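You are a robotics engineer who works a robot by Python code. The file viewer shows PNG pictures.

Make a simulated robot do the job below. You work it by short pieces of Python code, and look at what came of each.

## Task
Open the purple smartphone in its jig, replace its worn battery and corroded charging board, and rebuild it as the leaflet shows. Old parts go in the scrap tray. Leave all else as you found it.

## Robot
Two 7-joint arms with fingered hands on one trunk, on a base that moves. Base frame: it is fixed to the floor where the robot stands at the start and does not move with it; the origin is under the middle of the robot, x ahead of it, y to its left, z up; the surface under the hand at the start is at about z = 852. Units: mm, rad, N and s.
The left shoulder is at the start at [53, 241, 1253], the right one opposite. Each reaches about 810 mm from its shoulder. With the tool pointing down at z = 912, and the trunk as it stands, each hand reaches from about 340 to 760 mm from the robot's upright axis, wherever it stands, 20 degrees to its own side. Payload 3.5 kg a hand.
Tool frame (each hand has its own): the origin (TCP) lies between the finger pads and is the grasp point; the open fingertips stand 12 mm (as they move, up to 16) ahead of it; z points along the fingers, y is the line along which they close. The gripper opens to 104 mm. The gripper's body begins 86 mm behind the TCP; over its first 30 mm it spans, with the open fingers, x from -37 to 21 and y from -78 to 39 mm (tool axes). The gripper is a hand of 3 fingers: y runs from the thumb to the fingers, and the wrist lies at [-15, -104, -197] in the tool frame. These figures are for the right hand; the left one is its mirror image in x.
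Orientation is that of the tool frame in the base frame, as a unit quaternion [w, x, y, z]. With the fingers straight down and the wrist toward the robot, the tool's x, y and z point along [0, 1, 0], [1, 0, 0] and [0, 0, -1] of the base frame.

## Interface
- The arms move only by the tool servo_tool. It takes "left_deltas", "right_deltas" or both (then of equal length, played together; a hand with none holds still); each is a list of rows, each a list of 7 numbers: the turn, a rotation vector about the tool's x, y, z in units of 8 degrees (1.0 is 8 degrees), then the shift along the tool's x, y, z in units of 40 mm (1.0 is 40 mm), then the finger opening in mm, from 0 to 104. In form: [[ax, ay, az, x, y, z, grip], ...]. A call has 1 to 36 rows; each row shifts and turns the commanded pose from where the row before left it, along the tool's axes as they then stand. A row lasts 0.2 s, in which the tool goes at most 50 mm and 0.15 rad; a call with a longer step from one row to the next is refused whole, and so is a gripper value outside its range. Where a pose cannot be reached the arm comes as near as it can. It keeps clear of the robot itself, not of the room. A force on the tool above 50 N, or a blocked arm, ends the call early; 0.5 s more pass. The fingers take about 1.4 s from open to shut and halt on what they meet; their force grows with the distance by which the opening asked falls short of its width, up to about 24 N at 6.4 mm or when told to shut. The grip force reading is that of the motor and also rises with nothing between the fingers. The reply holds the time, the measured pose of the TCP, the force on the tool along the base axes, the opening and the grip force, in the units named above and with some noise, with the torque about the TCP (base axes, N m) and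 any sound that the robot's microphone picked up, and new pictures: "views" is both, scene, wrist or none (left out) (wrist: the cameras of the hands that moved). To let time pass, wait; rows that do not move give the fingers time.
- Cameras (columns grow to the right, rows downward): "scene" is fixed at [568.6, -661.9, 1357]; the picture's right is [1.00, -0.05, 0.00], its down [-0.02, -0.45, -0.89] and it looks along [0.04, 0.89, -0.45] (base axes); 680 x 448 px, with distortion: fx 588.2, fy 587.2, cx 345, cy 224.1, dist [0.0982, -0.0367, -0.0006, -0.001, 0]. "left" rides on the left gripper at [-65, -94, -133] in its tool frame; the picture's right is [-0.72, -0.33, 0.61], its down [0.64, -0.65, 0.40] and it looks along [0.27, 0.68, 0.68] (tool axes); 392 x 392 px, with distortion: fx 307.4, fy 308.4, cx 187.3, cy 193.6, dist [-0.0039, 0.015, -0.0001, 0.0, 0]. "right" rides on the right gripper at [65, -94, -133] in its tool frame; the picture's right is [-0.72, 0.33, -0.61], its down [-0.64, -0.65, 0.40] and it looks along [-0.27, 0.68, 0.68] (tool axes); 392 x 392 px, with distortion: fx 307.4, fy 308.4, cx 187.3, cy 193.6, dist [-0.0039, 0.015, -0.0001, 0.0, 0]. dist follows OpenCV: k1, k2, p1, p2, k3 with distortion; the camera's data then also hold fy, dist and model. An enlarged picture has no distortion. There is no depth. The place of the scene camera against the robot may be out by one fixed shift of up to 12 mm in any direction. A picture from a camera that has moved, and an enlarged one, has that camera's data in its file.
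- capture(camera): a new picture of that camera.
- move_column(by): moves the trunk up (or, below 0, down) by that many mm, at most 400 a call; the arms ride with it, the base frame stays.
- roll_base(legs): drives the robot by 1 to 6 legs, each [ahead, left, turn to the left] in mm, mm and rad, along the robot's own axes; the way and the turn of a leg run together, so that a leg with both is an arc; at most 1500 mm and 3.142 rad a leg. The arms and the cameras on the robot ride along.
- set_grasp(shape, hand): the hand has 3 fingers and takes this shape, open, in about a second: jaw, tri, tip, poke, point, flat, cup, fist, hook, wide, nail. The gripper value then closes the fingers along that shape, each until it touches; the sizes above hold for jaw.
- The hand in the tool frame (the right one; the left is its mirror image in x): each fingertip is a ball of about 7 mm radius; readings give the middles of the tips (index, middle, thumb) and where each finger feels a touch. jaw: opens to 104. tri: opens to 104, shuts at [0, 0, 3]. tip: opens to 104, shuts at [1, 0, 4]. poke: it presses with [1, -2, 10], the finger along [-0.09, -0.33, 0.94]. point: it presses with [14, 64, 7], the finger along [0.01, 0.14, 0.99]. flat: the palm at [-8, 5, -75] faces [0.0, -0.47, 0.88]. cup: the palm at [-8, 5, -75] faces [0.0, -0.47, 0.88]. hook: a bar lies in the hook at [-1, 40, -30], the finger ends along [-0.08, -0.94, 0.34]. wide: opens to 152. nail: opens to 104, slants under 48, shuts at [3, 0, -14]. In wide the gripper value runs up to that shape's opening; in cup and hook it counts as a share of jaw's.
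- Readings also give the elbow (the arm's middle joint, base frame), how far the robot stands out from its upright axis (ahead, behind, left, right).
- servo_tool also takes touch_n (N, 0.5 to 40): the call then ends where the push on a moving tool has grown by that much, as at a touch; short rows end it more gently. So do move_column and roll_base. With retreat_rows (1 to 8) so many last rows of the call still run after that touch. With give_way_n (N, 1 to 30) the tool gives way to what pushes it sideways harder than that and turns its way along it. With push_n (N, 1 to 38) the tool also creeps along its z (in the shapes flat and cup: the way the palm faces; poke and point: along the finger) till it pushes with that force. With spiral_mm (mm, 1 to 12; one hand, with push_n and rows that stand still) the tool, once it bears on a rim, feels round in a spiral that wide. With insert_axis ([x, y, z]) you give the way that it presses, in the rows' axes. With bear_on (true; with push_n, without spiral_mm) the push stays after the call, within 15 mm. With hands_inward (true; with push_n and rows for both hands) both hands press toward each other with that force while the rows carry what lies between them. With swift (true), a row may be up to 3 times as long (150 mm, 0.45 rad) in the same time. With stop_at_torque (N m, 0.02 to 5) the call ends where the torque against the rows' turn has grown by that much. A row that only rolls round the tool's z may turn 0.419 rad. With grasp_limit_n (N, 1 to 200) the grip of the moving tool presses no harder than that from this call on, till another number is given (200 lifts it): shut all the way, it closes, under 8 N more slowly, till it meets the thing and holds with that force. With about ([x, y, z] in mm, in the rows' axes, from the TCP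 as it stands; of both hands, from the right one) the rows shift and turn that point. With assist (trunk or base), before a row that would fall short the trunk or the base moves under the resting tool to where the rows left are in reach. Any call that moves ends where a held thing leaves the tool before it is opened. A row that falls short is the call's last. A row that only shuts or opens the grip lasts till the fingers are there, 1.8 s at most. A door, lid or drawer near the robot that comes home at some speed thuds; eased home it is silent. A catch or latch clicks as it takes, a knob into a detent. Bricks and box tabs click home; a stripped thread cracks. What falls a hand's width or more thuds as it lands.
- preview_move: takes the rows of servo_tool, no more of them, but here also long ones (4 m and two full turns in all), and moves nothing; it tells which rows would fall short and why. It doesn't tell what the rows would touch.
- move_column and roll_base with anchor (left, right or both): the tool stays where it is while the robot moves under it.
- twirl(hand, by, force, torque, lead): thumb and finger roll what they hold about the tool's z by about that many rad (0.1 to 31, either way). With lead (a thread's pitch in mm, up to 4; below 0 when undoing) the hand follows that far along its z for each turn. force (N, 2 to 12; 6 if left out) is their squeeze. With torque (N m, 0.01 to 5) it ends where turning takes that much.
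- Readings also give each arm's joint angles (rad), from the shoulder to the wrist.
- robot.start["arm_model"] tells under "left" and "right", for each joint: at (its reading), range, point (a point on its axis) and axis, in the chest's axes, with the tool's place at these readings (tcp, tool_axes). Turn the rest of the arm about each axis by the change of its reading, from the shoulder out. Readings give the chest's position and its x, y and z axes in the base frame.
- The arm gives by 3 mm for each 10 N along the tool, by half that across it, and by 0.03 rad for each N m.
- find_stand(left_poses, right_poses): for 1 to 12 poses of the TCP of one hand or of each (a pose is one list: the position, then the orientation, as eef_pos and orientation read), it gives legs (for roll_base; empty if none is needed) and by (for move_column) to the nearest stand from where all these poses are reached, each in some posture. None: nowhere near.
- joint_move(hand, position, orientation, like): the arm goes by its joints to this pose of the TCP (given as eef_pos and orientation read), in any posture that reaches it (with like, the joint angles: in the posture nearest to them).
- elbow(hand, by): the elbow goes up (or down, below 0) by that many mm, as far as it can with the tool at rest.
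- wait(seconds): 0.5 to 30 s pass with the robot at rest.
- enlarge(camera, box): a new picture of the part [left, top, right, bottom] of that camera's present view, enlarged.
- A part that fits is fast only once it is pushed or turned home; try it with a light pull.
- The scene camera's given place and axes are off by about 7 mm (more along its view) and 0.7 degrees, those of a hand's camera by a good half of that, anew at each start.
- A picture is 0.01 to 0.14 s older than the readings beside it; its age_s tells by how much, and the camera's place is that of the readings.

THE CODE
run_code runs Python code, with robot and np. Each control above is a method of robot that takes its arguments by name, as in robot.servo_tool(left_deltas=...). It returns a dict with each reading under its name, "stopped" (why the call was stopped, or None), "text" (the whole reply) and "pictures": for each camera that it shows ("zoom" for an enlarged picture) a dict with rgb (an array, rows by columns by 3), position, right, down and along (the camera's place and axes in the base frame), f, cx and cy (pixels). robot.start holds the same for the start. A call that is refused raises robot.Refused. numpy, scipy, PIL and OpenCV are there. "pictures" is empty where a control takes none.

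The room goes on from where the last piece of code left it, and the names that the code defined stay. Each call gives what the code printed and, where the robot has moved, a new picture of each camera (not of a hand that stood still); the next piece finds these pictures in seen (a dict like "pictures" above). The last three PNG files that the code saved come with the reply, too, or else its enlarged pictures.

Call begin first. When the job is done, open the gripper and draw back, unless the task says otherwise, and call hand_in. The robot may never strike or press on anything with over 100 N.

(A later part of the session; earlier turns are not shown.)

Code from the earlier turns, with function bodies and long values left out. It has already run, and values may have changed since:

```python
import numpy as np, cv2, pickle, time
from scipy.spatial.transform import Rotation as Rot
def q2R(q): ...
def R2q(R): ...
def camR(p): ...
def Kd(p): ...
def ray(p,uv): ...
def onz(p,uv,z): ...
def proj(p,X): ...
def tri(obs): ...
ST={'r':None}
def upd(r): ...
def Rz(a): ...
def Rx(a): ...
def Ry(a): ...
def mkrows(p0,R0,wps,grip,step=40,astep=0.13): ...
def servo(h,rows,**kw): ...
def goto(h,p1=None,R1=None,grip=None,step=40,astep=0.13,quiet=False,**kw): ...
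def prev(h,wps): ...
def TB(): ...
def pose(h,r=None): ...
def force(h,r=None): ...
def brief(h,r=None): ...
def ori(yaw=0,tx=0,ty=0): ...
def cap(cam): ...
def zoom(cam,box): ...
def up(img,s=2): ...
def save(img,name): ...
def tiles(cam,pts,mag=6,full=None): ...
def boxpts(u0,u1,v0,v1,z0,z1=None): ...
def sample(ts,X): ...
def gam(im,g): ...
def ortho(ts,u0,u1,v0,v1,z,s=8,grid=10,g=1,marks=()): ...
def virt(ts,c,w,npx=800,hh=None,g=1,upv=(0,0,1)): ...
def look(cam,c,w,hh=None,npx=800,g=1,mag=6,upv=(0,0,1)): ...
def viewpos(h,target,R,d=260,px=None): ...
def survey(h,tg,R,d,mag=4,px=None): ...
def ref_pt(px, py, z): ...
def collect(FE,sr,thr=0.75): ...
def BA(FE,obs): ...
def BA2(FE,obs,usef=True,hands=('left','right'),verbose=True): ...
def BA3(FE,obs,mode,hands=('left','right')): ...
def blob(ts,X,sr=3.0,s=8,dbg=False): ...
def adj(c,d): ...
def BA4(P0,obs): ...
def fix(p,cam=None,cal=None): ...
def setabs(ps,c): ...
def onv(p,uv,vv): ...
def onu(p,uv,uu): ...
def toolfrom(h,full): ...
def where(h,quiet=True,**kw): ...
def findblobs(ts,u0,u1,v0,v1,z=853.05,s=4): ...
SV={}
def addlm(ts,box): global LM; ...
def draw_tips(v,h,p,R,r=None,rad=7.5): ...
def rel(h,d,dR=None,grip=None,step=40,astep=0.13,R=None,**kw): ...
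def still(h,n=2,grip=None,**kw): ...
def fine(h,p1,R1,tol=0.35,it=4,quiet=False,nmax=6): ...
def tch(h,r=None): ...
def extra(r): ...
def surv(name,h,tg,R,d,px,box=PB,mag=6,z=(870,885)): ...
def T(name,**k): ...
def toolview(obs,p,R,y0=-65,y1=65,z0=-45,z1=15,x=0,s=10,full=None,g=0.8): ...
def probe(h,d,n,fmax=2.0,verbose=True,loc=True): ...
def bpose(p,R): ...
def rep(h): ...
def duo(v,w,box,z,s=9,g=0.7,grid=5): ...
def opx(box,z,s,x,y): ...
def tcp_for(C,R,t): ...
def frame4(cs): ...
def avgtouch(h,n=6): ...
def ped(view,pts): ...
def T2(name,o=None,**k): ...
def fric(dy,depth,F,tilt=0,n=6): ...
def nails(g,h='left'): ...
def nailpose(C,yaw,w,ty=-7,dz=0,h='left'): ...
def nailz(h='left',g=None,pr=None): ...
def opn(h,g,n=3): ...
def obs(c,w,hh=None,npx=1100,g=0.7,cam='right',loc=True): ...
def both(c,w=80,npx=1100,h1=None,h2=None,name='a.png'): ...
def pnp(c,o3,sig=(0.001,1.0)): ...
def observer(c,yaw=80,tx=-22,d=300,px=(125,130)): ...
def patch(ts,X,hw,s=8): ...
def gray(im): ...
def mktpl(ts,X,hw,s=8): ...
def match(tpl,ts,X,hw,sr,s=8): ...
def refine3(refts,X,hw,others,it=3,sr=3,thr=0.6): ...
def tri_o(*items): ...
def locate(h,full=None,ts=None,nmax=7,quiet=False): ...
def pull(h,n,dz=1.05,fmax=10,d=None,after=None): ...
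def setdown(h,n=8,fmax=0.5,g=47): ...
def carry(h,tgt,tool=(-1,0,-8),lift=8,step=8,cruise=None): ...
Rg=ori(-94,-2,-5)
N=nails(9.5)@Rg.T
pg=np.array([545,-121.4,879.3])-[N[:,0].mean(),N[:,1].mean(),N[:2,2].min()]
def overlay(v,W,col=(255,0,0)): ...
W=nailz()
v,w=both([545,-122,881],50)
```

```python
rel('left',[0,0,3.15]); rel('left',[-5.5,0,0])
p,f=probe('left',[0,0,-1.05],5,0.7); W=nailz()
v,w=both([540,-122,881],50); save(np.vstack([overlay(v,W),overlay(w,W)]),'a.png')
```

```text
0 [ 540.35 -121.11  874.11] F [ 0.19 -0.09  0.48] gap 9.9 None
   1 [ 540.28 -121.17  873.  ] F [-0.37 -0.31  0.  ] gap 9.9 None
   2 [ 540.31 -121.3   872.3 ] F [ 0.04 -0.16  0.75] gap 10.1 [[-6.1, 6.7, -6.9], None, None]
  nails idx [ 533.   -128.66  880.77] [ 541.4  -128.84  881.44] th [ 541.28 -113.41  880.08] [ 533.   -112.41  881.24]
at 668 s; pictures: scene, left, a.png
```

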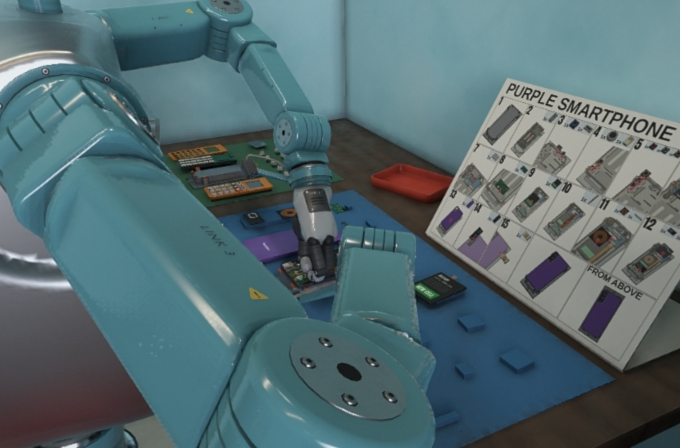

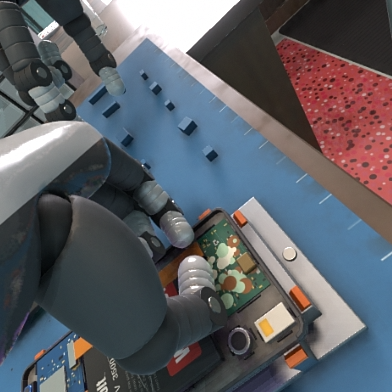

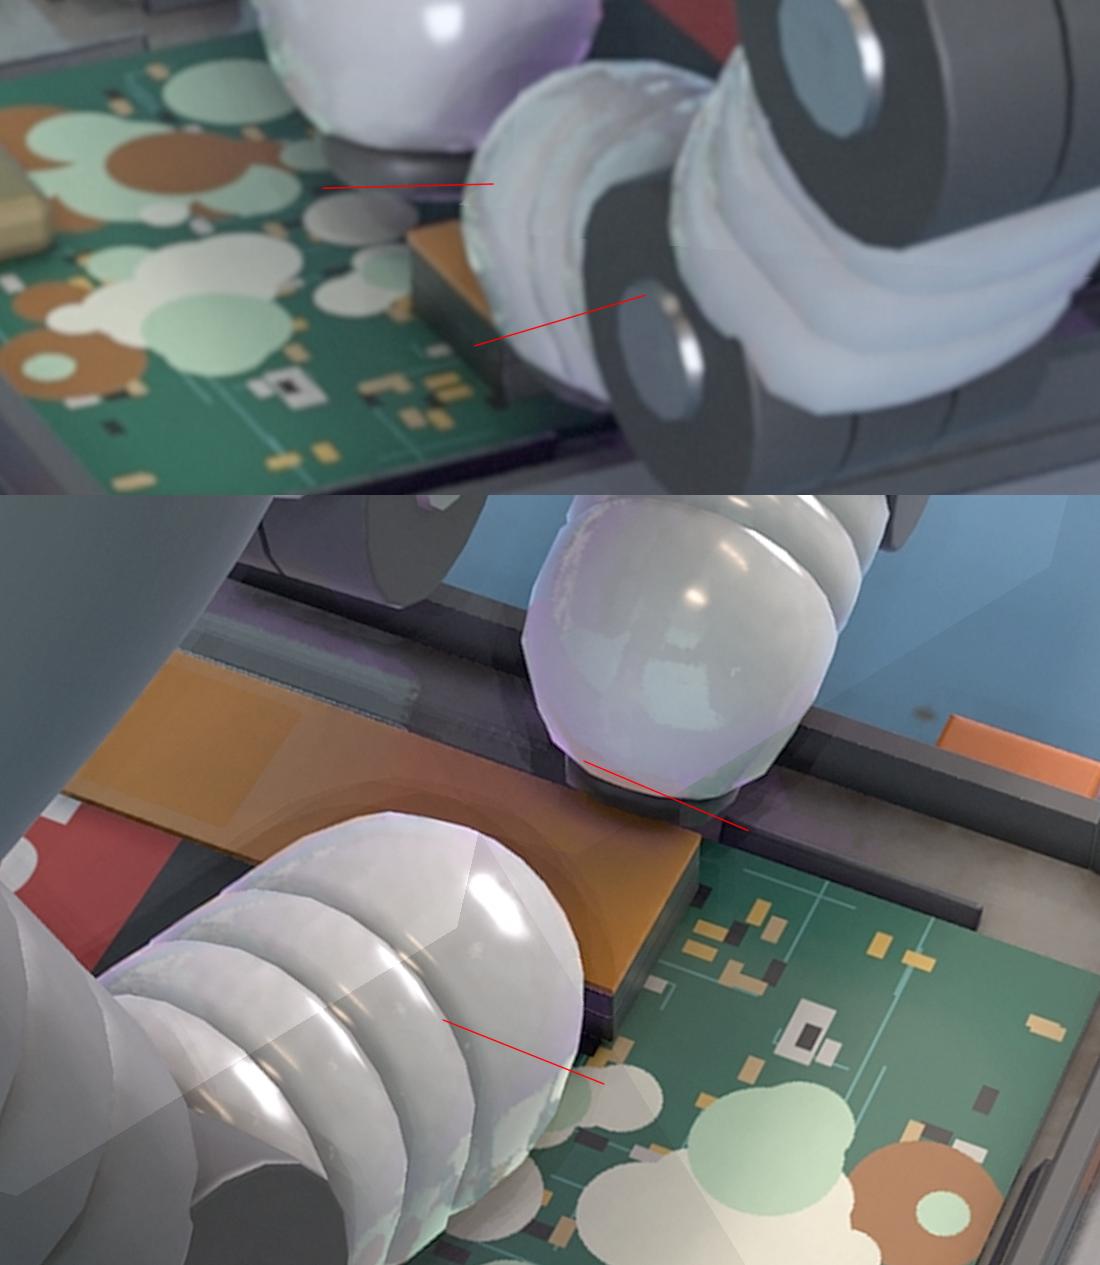

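```python
def nails(g,h='left'):
    xc=np.interp(g,[0,10,30,44],[-3.3,-2.6,-1.6,-1.0]); dz=np.interp(g,[10,30,44,48],[-0.3,-0.3,0,0.2])-0.2; yc=np.interp(g,[10,30,46],[-1.2,-0.7,-0.2])
    N=np.array([[xc-3.8,yc+g/2+2.9,-7.0+dz],[xc+4.5,yc+g/2+2.5,-8.45+dz],[xc+3.4,yc-g/2-2.5,-7.45+dz],[xc-5,yc-g/2-2.9,-7.85+dz]])
    if h=='right': N[:,0]*=-1
    return N
rel('left',[0,0,3.15]); rel('left',[0,-1.15,0])
p,f=probe('left',[0,0,-1.05],5,0.7); W=nailz()
v,w=both([540,-122,881],50); save(np.vstack([overlay(v,W),overlay(w,W)]),'a.png')
```

```text
0 [ 539.5  -123.05  873.6 ] F [-0.28  0.38  0.16] gap 10.8 None
   1 [ 540.37 -123.48  872.71] F [-0.35  0.86 -0.04] gap 10.8 None
   2 [ 540.01 -123.14  871.92] F [0.01 0.64 0.24] gap 10.8 None
   3 [ 539.   -122.75  871.01] F [0.24 0.34 0.71] gap 10.8 None
  nails idx [ 533.26 -130.16  878.9 ] [ 541.66 -130.41  879.59] th [ 541.71 -114.58  878.41] [ 533.44 -113.51  879.57]
at 675 s; pictures: scene, a.png
```

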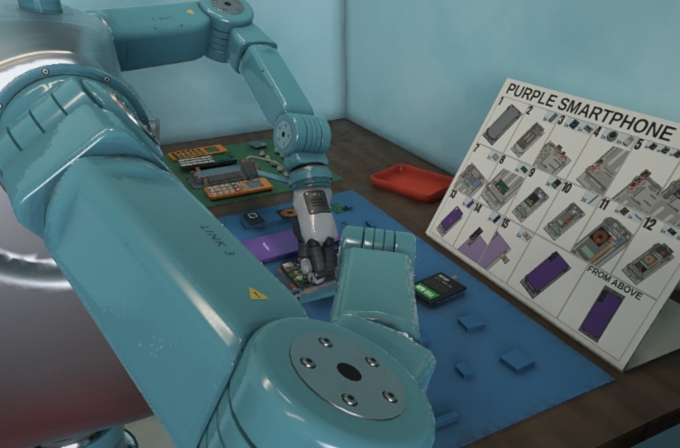

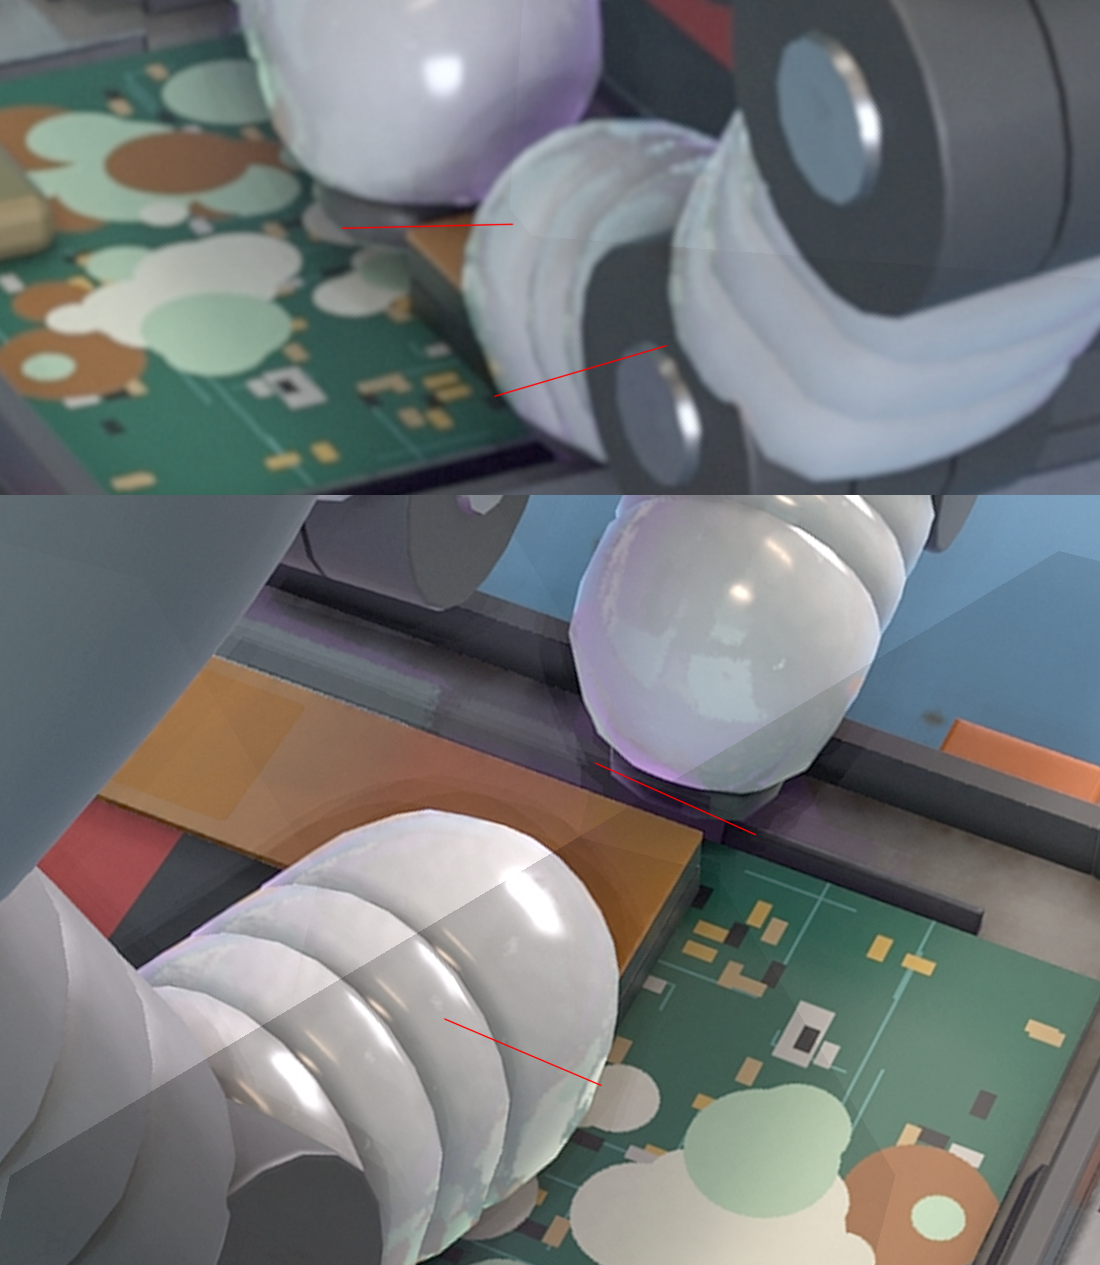

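```python
r=still('left',2,grip=0,grasp_limit_n=12); m=avgtouch('left',2)
pull('left',8,fmax=9,after=5)
v,w=both([560,-122,883],100)
```

```text
idx [-1.7  4.2 -8.4] mid None th [-1.85 -5.65 -7.6 ] F [-0.14 -0.12  0.95] gap,gf [ 4.6  11.95] tips [ -2.5   9.5 -12.6  -3.7 -10.7 -14.6]
   left p [ 540.99 -122.56  871.4 ] F [-0.24  0.23  0.1 ] gap 4.7 gf 12.1 [[-2.4, 3.5, -8.3], None, [-1.7, -6.2, -7.1]]
   left p [ 541.33 -122.05  872.1 ] F [ 0.13  0.09 -0.38] gap 4.7 gf 12.2 [[-2.2, 3.4, -8.3], None, [-2.7, -5.3, -7.1]]
   left p [ 541.86 -121.85  874.  ] F [-0.16 -0.1  -0.1 ] gap 4.7 gf 12.0 [[-1.9, 4.3, -8.4], None, [-1.8, -5.8, -7.0]]
   left p [ 540.17 -122.19  874.7 ] F [-0.01 -0.04  0.14] gap 4.7 gf 12.2 [[-2.0, 4.3, -8.3], None, [-2.6, -5.1, -7.1]]
   left p [ 541.16 -123.4   875.  ] F [-0.18 -0.17  0.23] gap 4.7 gf 11.8 [[-2.6, 4.1, -8.4], None, [-2.7, -5.8, -6.9]]
   left p [ 541.21 -121.34  877.  ] F [ 0.11 -0.25 -0.25] gap 4.7 gf 12.3 [[-1.6, 3.8, -8.0], None, [-2.5, -6.0, -8.3]]
   left p [ 539.91 -122.29  877.8 ] F [-0.15 -0.53  0.16] gap 4.7 gf 11.8 [[-2.4, 3.1, -9.0], None, [-2.5, -5.5, -7.9]]
   left p [ 541.93 -122.43  878.4 ] F [-0.23 -0.02  0.45] gap 4.7 gf 11.9 [[-2.3, 4.5, -7.6], None, [-2.4, -6.3, -7.8]]
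at 686 s; pictures: scene, left, a.png
```

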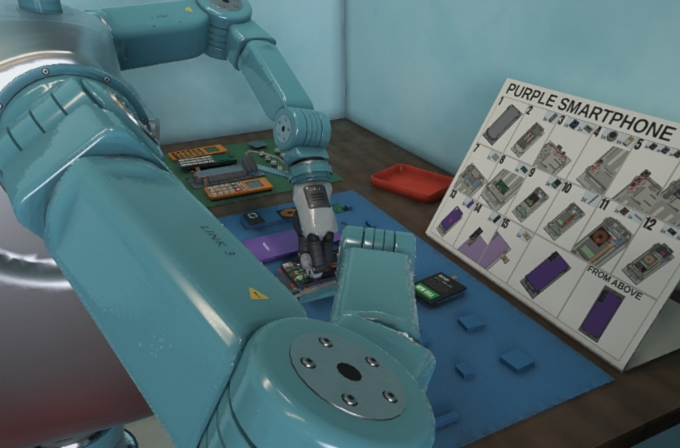

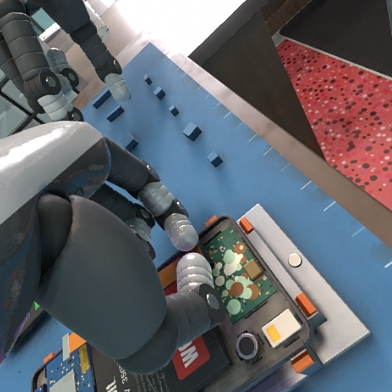

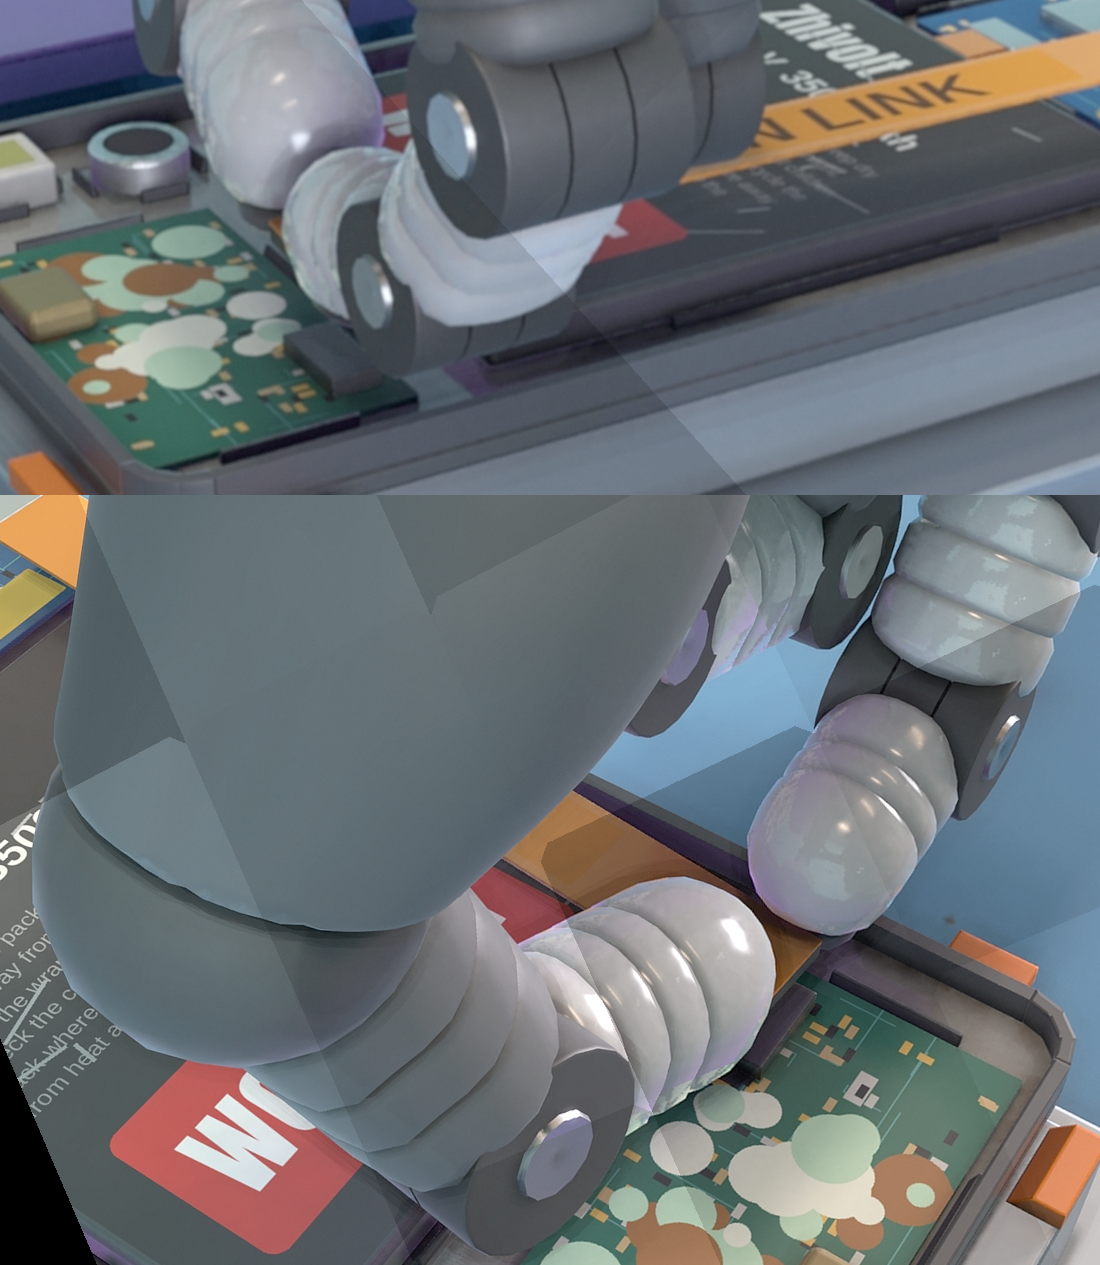

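```python
r=still('left',2,grasp_limit_n=7); rep('left')
rel('left',[0,0,8],step=3); v=obs([585,-122,893],130,40,npx=1300)
c=carry('left',[481,98,861],tool=(-2,-1,-8),lift=4)
w=obs([530,98,860],130,40,npx=1300); save(np.vstack([v['rgb'],w['rgb']]),'a.png')
```

```text
left p [ 541.84 -122.39  878.4 ] F [-0.12 -0.02 -0.24] gap 4.7 gf 6.6 [[-3.6, 4.0, -7.3], None, [-1.5, -7.1, -8.3]]
   left p [ 540.2  -121.65  890.2 ] F [ 0.84 -2.03  0.3 ] gap 4.6 gf 6.6 [[-4.1, 4.1, -7.1], None, [-3.5, -6.3, -8.6]]
   left p [483.5   94.56 891.2 ] F [ 0.03 -0.67 -0.7 ] gap 4.6 gf 6.7 [[-4.4, 4.2, -6.9], None, [-3.8, -6.0, -8.3]]
   left p [484.09  96.6  853.6 ] F [ 0.15 -0.4  -1.7 ] gap 4.7 gf 6.8 [[-2.6, 4.1, -7.5], None, [-1.8, -6.0, -8.1]]
  at [480.25  97.83 860.93]
at 697 s; pictures: scene, left, a.png
```

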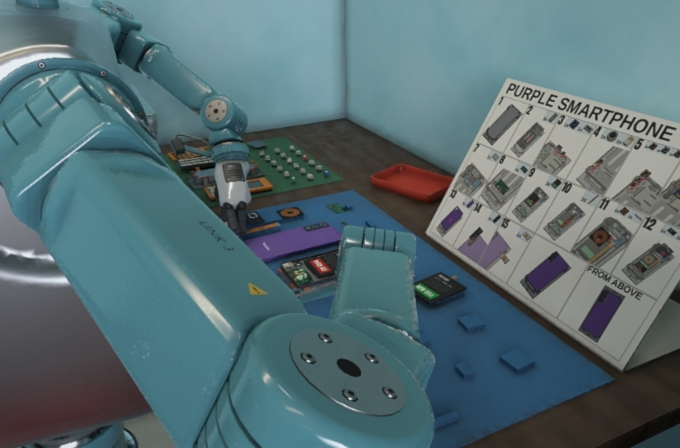

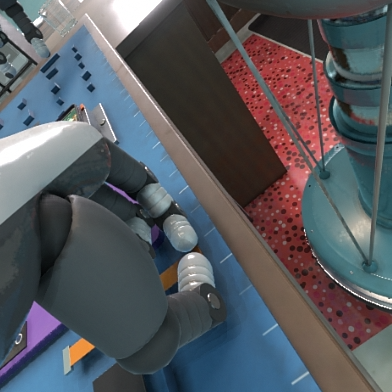

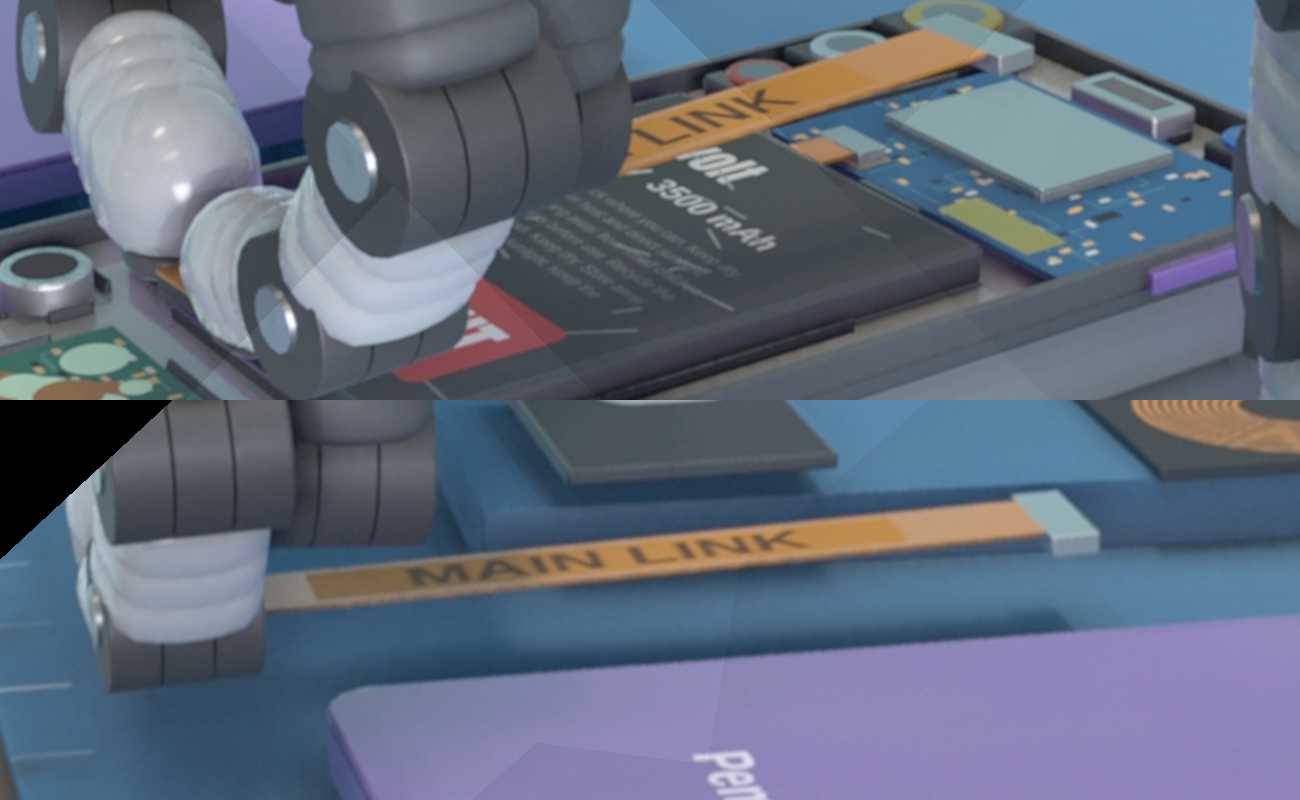

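```python
setdown('left',n=8,g=14); rel('left',[0,0,10],step=3); rel('left',[60,0,55],step=15); upd(robot.wait(seconds=0.5))
w=obs([526,98,855],120,60,npx=900,cam='left'); im0=ortho(w['ts'],470,585,80,120,855.2,s=8,grid=5,g=0.7)
ts=surv('P10','left',[590,-100,880],ori(-35,28,-8),230,(275,150),box=(540,642,-142,-60))
im1=ortho(ts,530,645,-142,-60,880.6,s=8,grid=5,g=0.7)
save(np.hstack([im1,im0]),'a.png')
```

```text
left p [483.26  96.21 845.  ] F [ 0.13 -0.    1.05] gap 4.7 gf 7.4 [[-2.9, 3.7, -7.9], None, [-2.3, -6.7, -8.3]]
   left p [483.26  96.21 844.7 ] F [-0.23  0.14  0.33] gap 12.3 gf 0.2 None
locate left n 7 d [ 0.07  0.98 -0.53] rot [-0.09  0.06 -0.06] res 0.05 [np.int64(28), np.int64(29), np.int64(5), np.int64(3), np.int64(7), np.int64(10), np.int64(4)]
cam [ 567.9   -46.93 1097.01]
at 713 s; pictures: scene, left, a.png
```

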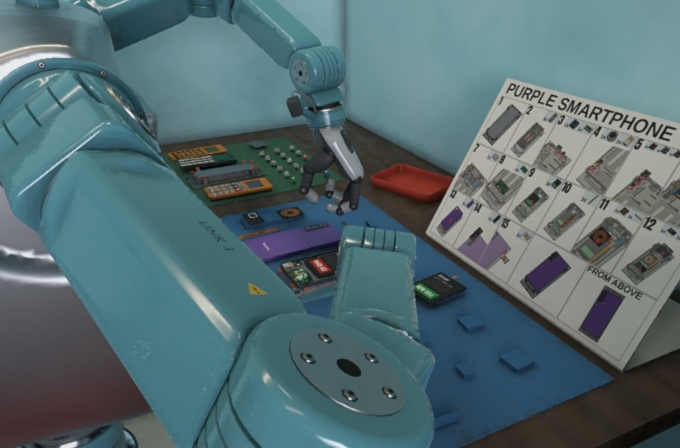

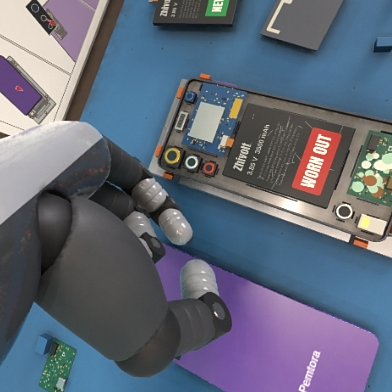

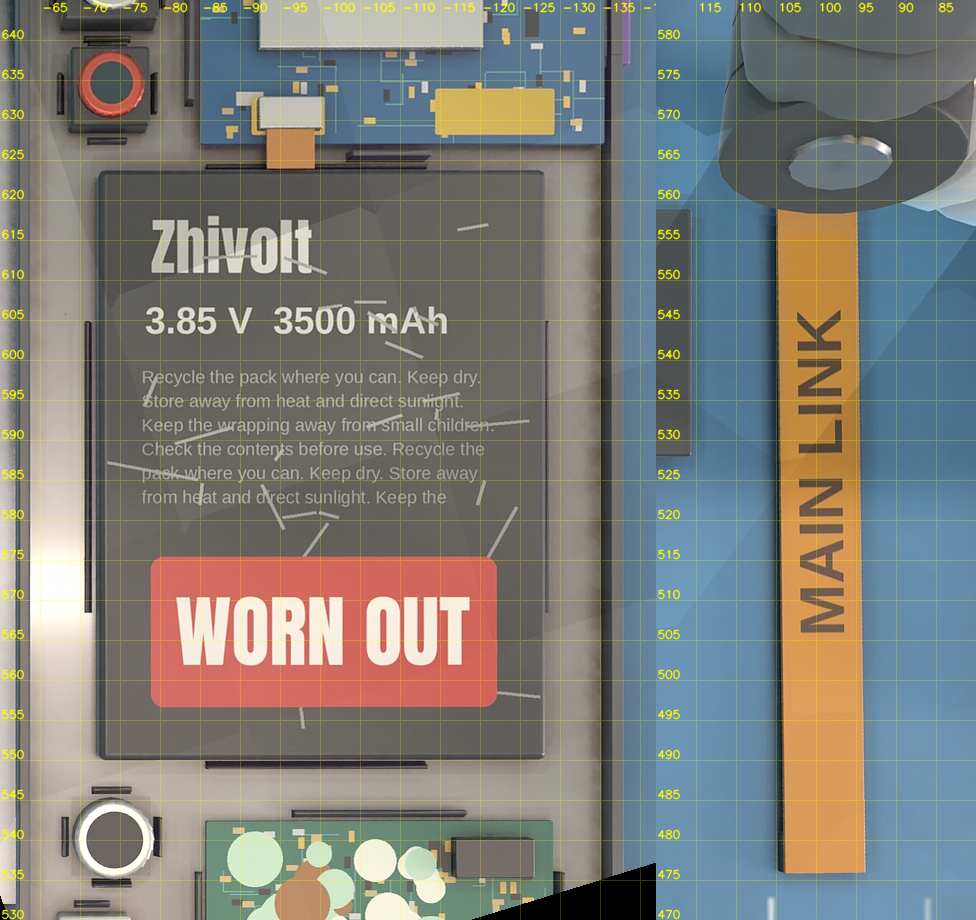

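```python
observer([620,-100,905],yaw=85,tx=-30,d=270,px=(125,150))
fr,n=locate('right')
Rl=Rx(-14)@ori(0); goto('left',[620,-90,915],Rl,quiet=True); extra(ST['r']); upd(robot.wait(seconds=0.5)); pl,Rl,n=where('left',quiet=False); print(Rl.T@(fr['position']-pl))
ims=[]
opn('left',44)
for g in (49,50.5,52,53.5,55):
    r=opn('left',g,8); r=upd(robot.wait(seconds=1.0)); print(g,r['left_finger_gap'],r['left_fingertips'],r['left_finger_force'])
    ims.append(toolview('right',pl,Rl,y0=-50,y1=50,z0=-18,z1=3,x=-1,s=13,full=fr))
    opn('left',44)
save(np.vstack(ims),'a.png')
```

```text
observer tcp [ 666.32 -215.1   914.18] cam [ 588.67 -356.78  982.36]
locate right n 7 d [-0.11  1.52  0.72] rot [-0.03  0.   -0.04] res 0.05 [np.int64(19), np.int64(32), np.int64(28), np.int64(7), np.int64(2), np.int64(30), np.int64(11)]
locate left n 7 d [ 0.7   0.41 -0.12] rot [ 0.06 -0.11  0.  ] res 0.07 [np.int64(32), np.int64(19), np.int64(7), np.int64(33), np.int64(1), np.int64(3), np.int64(2)]
[-268.88  -31.29   -5.86]
49 49.5 [[-1.0, 31.7, -12.8], [8.4, -4.6, -48.0], [-0.6, -32.0, -14.0]] 0.1
50.5 50.7 [[0.1, 31.4, -12.7], [9.1, -4.9, -47.8], [0.2, -33.3, -13.1]] 0.1
52 52.2 [[0.3, 31.9, -11.3], [9.1, -4.9, -47.8], [0.4, -33.5, -12.5]] 0.0
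53.5 53.5 [[0.0, 34.1, -10.3], [9.1, -4.9, -47.8], [0.1, -35.1, -10.3]] 0.1
55 54.7 [[-0.2, 34.7, -9.2], [9.1, -4.9, -47.8], [-0.1, -34.8, -10.7]] 0.1
at 739 s; pictures: scene, right, left, a.png
```

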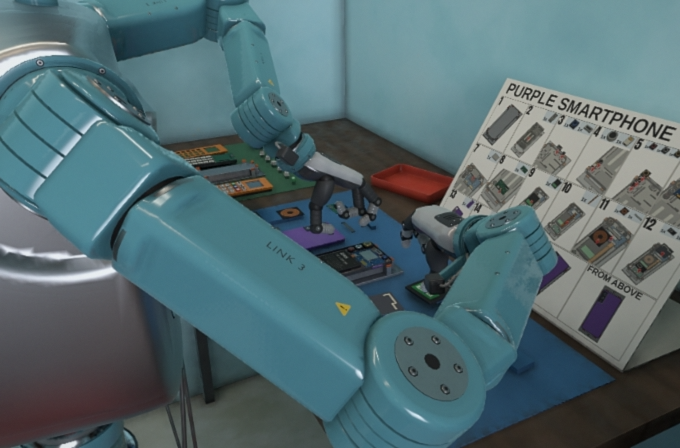

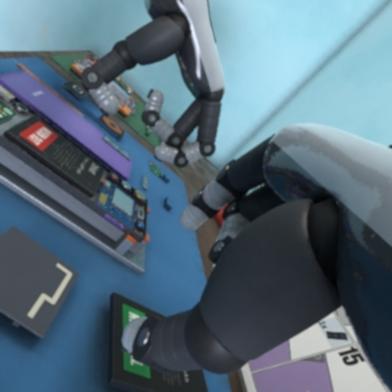

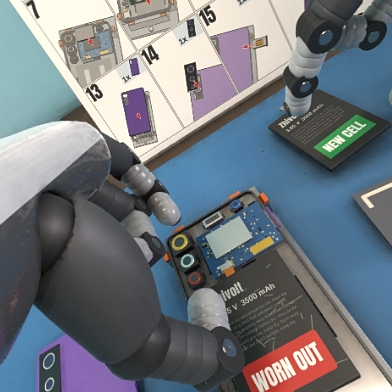

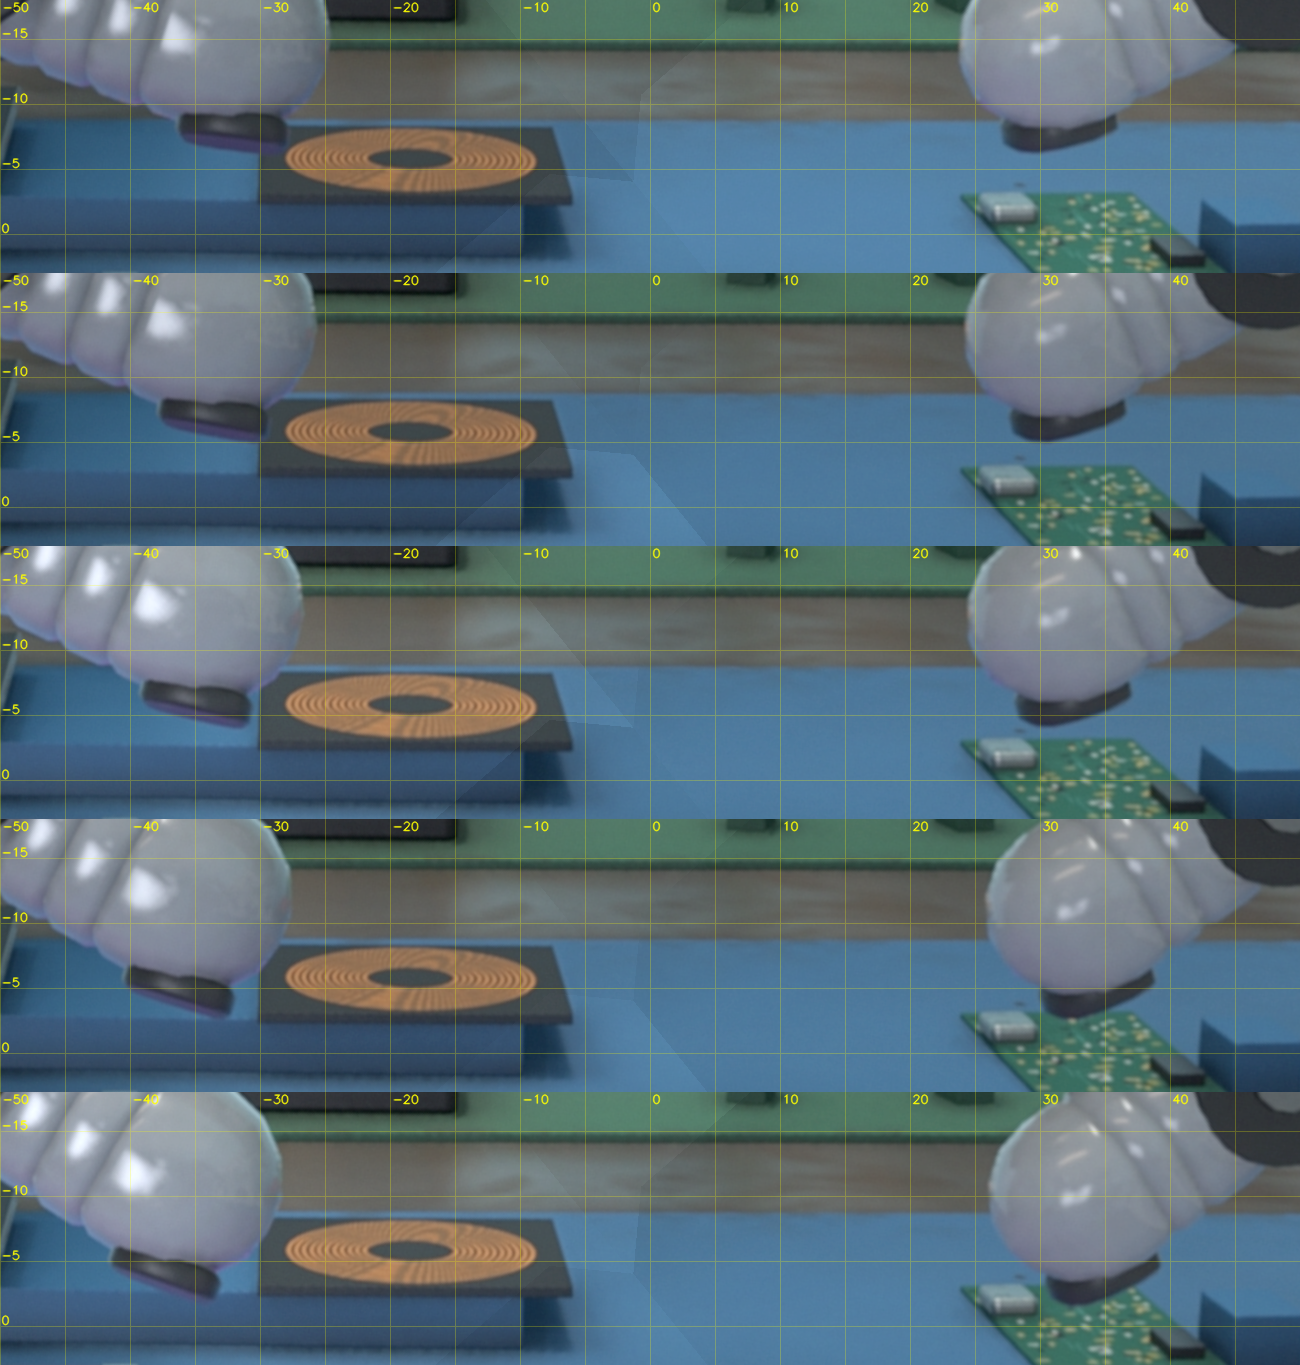

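```python
s=cap('scene'); l=cap('left'); r_=cap('right')
save(np.hstack([s['rgb'],np.vstack([l['rgb'],np.zeros((56,392,3),np.uint8)]),np.vstack([r_['rgb'],np.zeros((56,392,3),np.uint8)])]),'a.png')
save(ortho(SV['P10']['ts'],505,685,-145,-55,880,s=7,g=0.7),'b.png')
save(ortho(SV['P7']['ts'],505,685,-145,-55,878,s=7,g=0.7),'c.png')
```

```text
at 739 s; pictures: a.png, b.png, c.png
```

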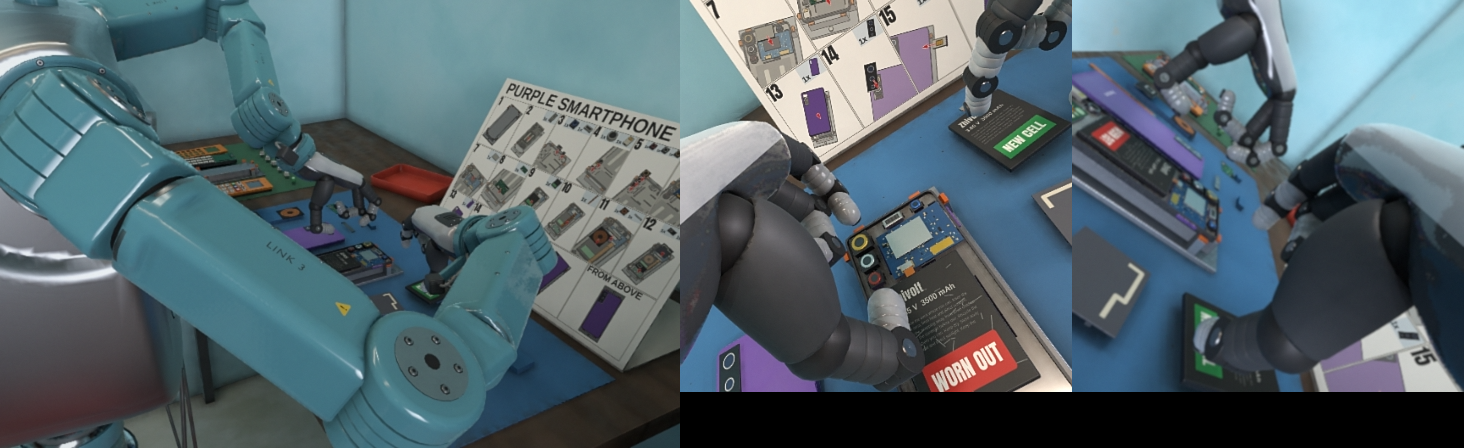

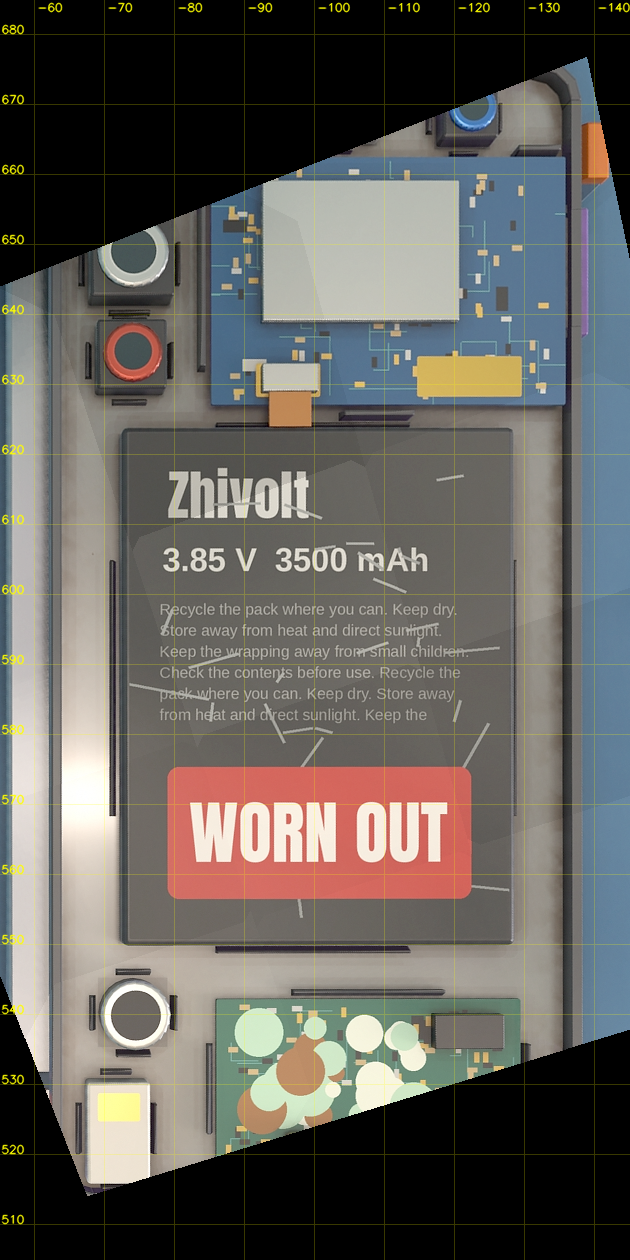

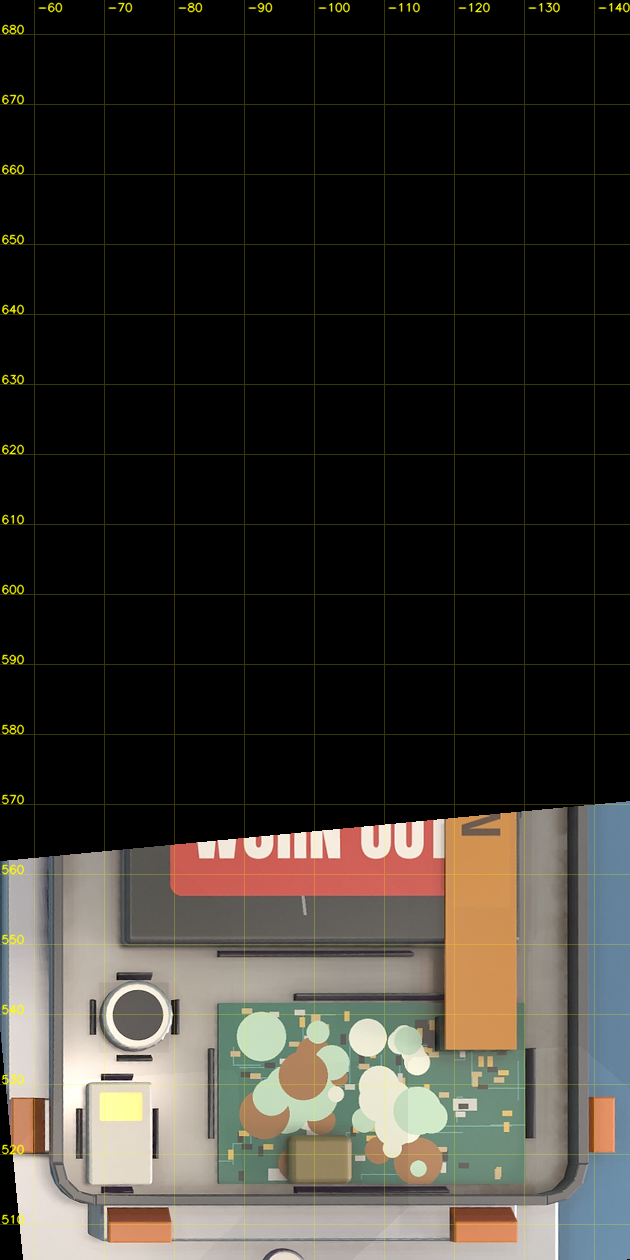

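```python
CB=np.array([590,-100.35,880.6])
rel('right',[0,-20,30]); rep('right')
observer(CB,80,-22,300)
p,R=nailpose([CB[0],CB[1],879],-94,55.5,-7); print(p,R)
rel('left',[0,0,15])
goto('left',p+[0,0,25],R)
r=opn('left',51.5); rep('left'); print(r['left_fingertips'])
v,x=both(CB+[0,0,8],110)
```

```text
right p [ 667.36 -236.72  944.2 ] F [-0.93 -0.13  0.1 ] gap 60.3 gf 0.0 None
observer tcp [ 631.74 -251.09  904.8 ] cam [ 543.94 -374.7   992.9 ]
[ 590.27 -100.51  871.68] [[ 0.99 -0.07 -0.12]
 [-0.07 -1.    0.02]
 [-0.12 -0.01 -0.99]]
left err [ 0.96 -0.55  0.22] rot [-0.04  0.28  0.18]
   left p [ 590.73 -100.94  897.3 ] F [-0.09  0.06 -0.04] gap 51.9 gf 0.0 None
[[-0.1, 33.4, -10.9], [9.1, -4.9, -47.8], [0.2, -33.8, -12.4]]
at 746 s; pictures: scene, right, left, a.png
```

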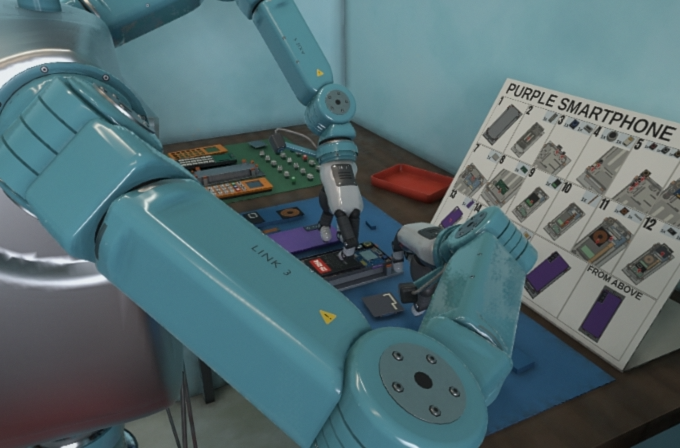

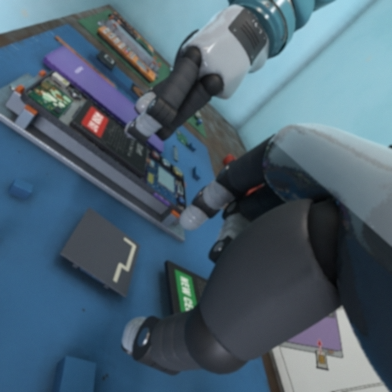

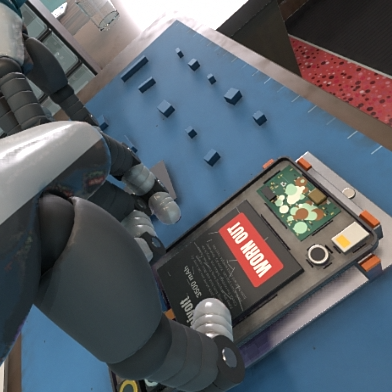

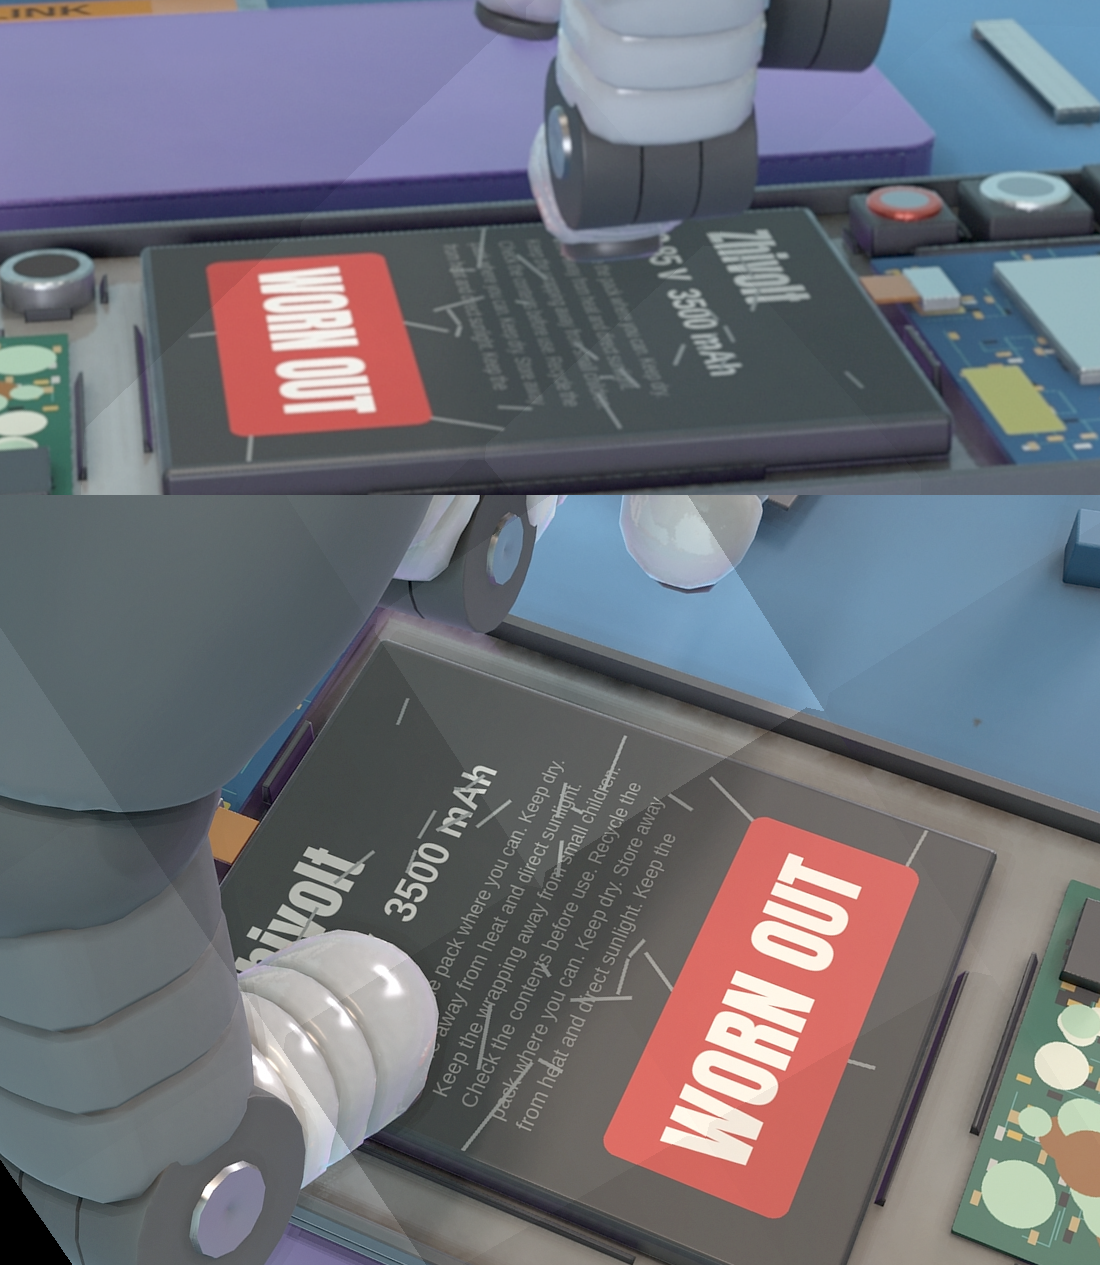

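```python
Rb=ori(-94,-0.8,-7)
pb=np.array([590,-100.35,879.0])-Rb@np.array([0,-1.15,-4.5]); print(pb)
goto('left',pb+[0,0,5],Rb,step=8)
fine('left',pb+[0,0,3.5],Rb)
p,f=probe('left',[0,0,-1.05],6,1.0)
v,x=both(CB+[0,0,2],90)
```

```text
[ 589.37 -101.52  874.55]
left err [-0.03 -1.76 -0.65] rot [-0.08 -0.09 -0.22]
 fine left n 6 e [ 1.33  1.47 -1.03] er [0.15 0.13 0.26]
 fine left n 6 e [-0.69 -0.41 -0.26] er [ 0.03 -0.11 -0.1 ]
 fine left n 6 e [ 0.69 -0.01 -0.24] er [ 0.05 -0.11 -0.04]
 fine left n 6 e [ 0.24 -0.07  0.59] er [ 0.03 -0.13 -0.06]
 fine left n 6 e [ 0.21 -0.18 -0.82] er [-0.46  0.2   0.02]
   0 [ 589.79 -101.65  877.22] F [-0.08  0.19 -0.05] gap 52.1 None
   1 [ 589.74 -101.66  876.17] F [ 0.09 -0.28  0.11] gap 52.1 None
   2 [ 589.69 -101.63  875.32] F [0.05 0.09 0.28] gap 52.1 None
   3 [ 589.63 -101.63  874.33] F [ 0.2  -0.16  0.13] gap 52.1 None
   4 [ 589.64 -101.67  873.74] F [-0.35 -0.55  1.45] gap 51.5 [None, None, [2.5, -34.1, -6.3]]
at 757 s; pictures: scene, left, a.png
```

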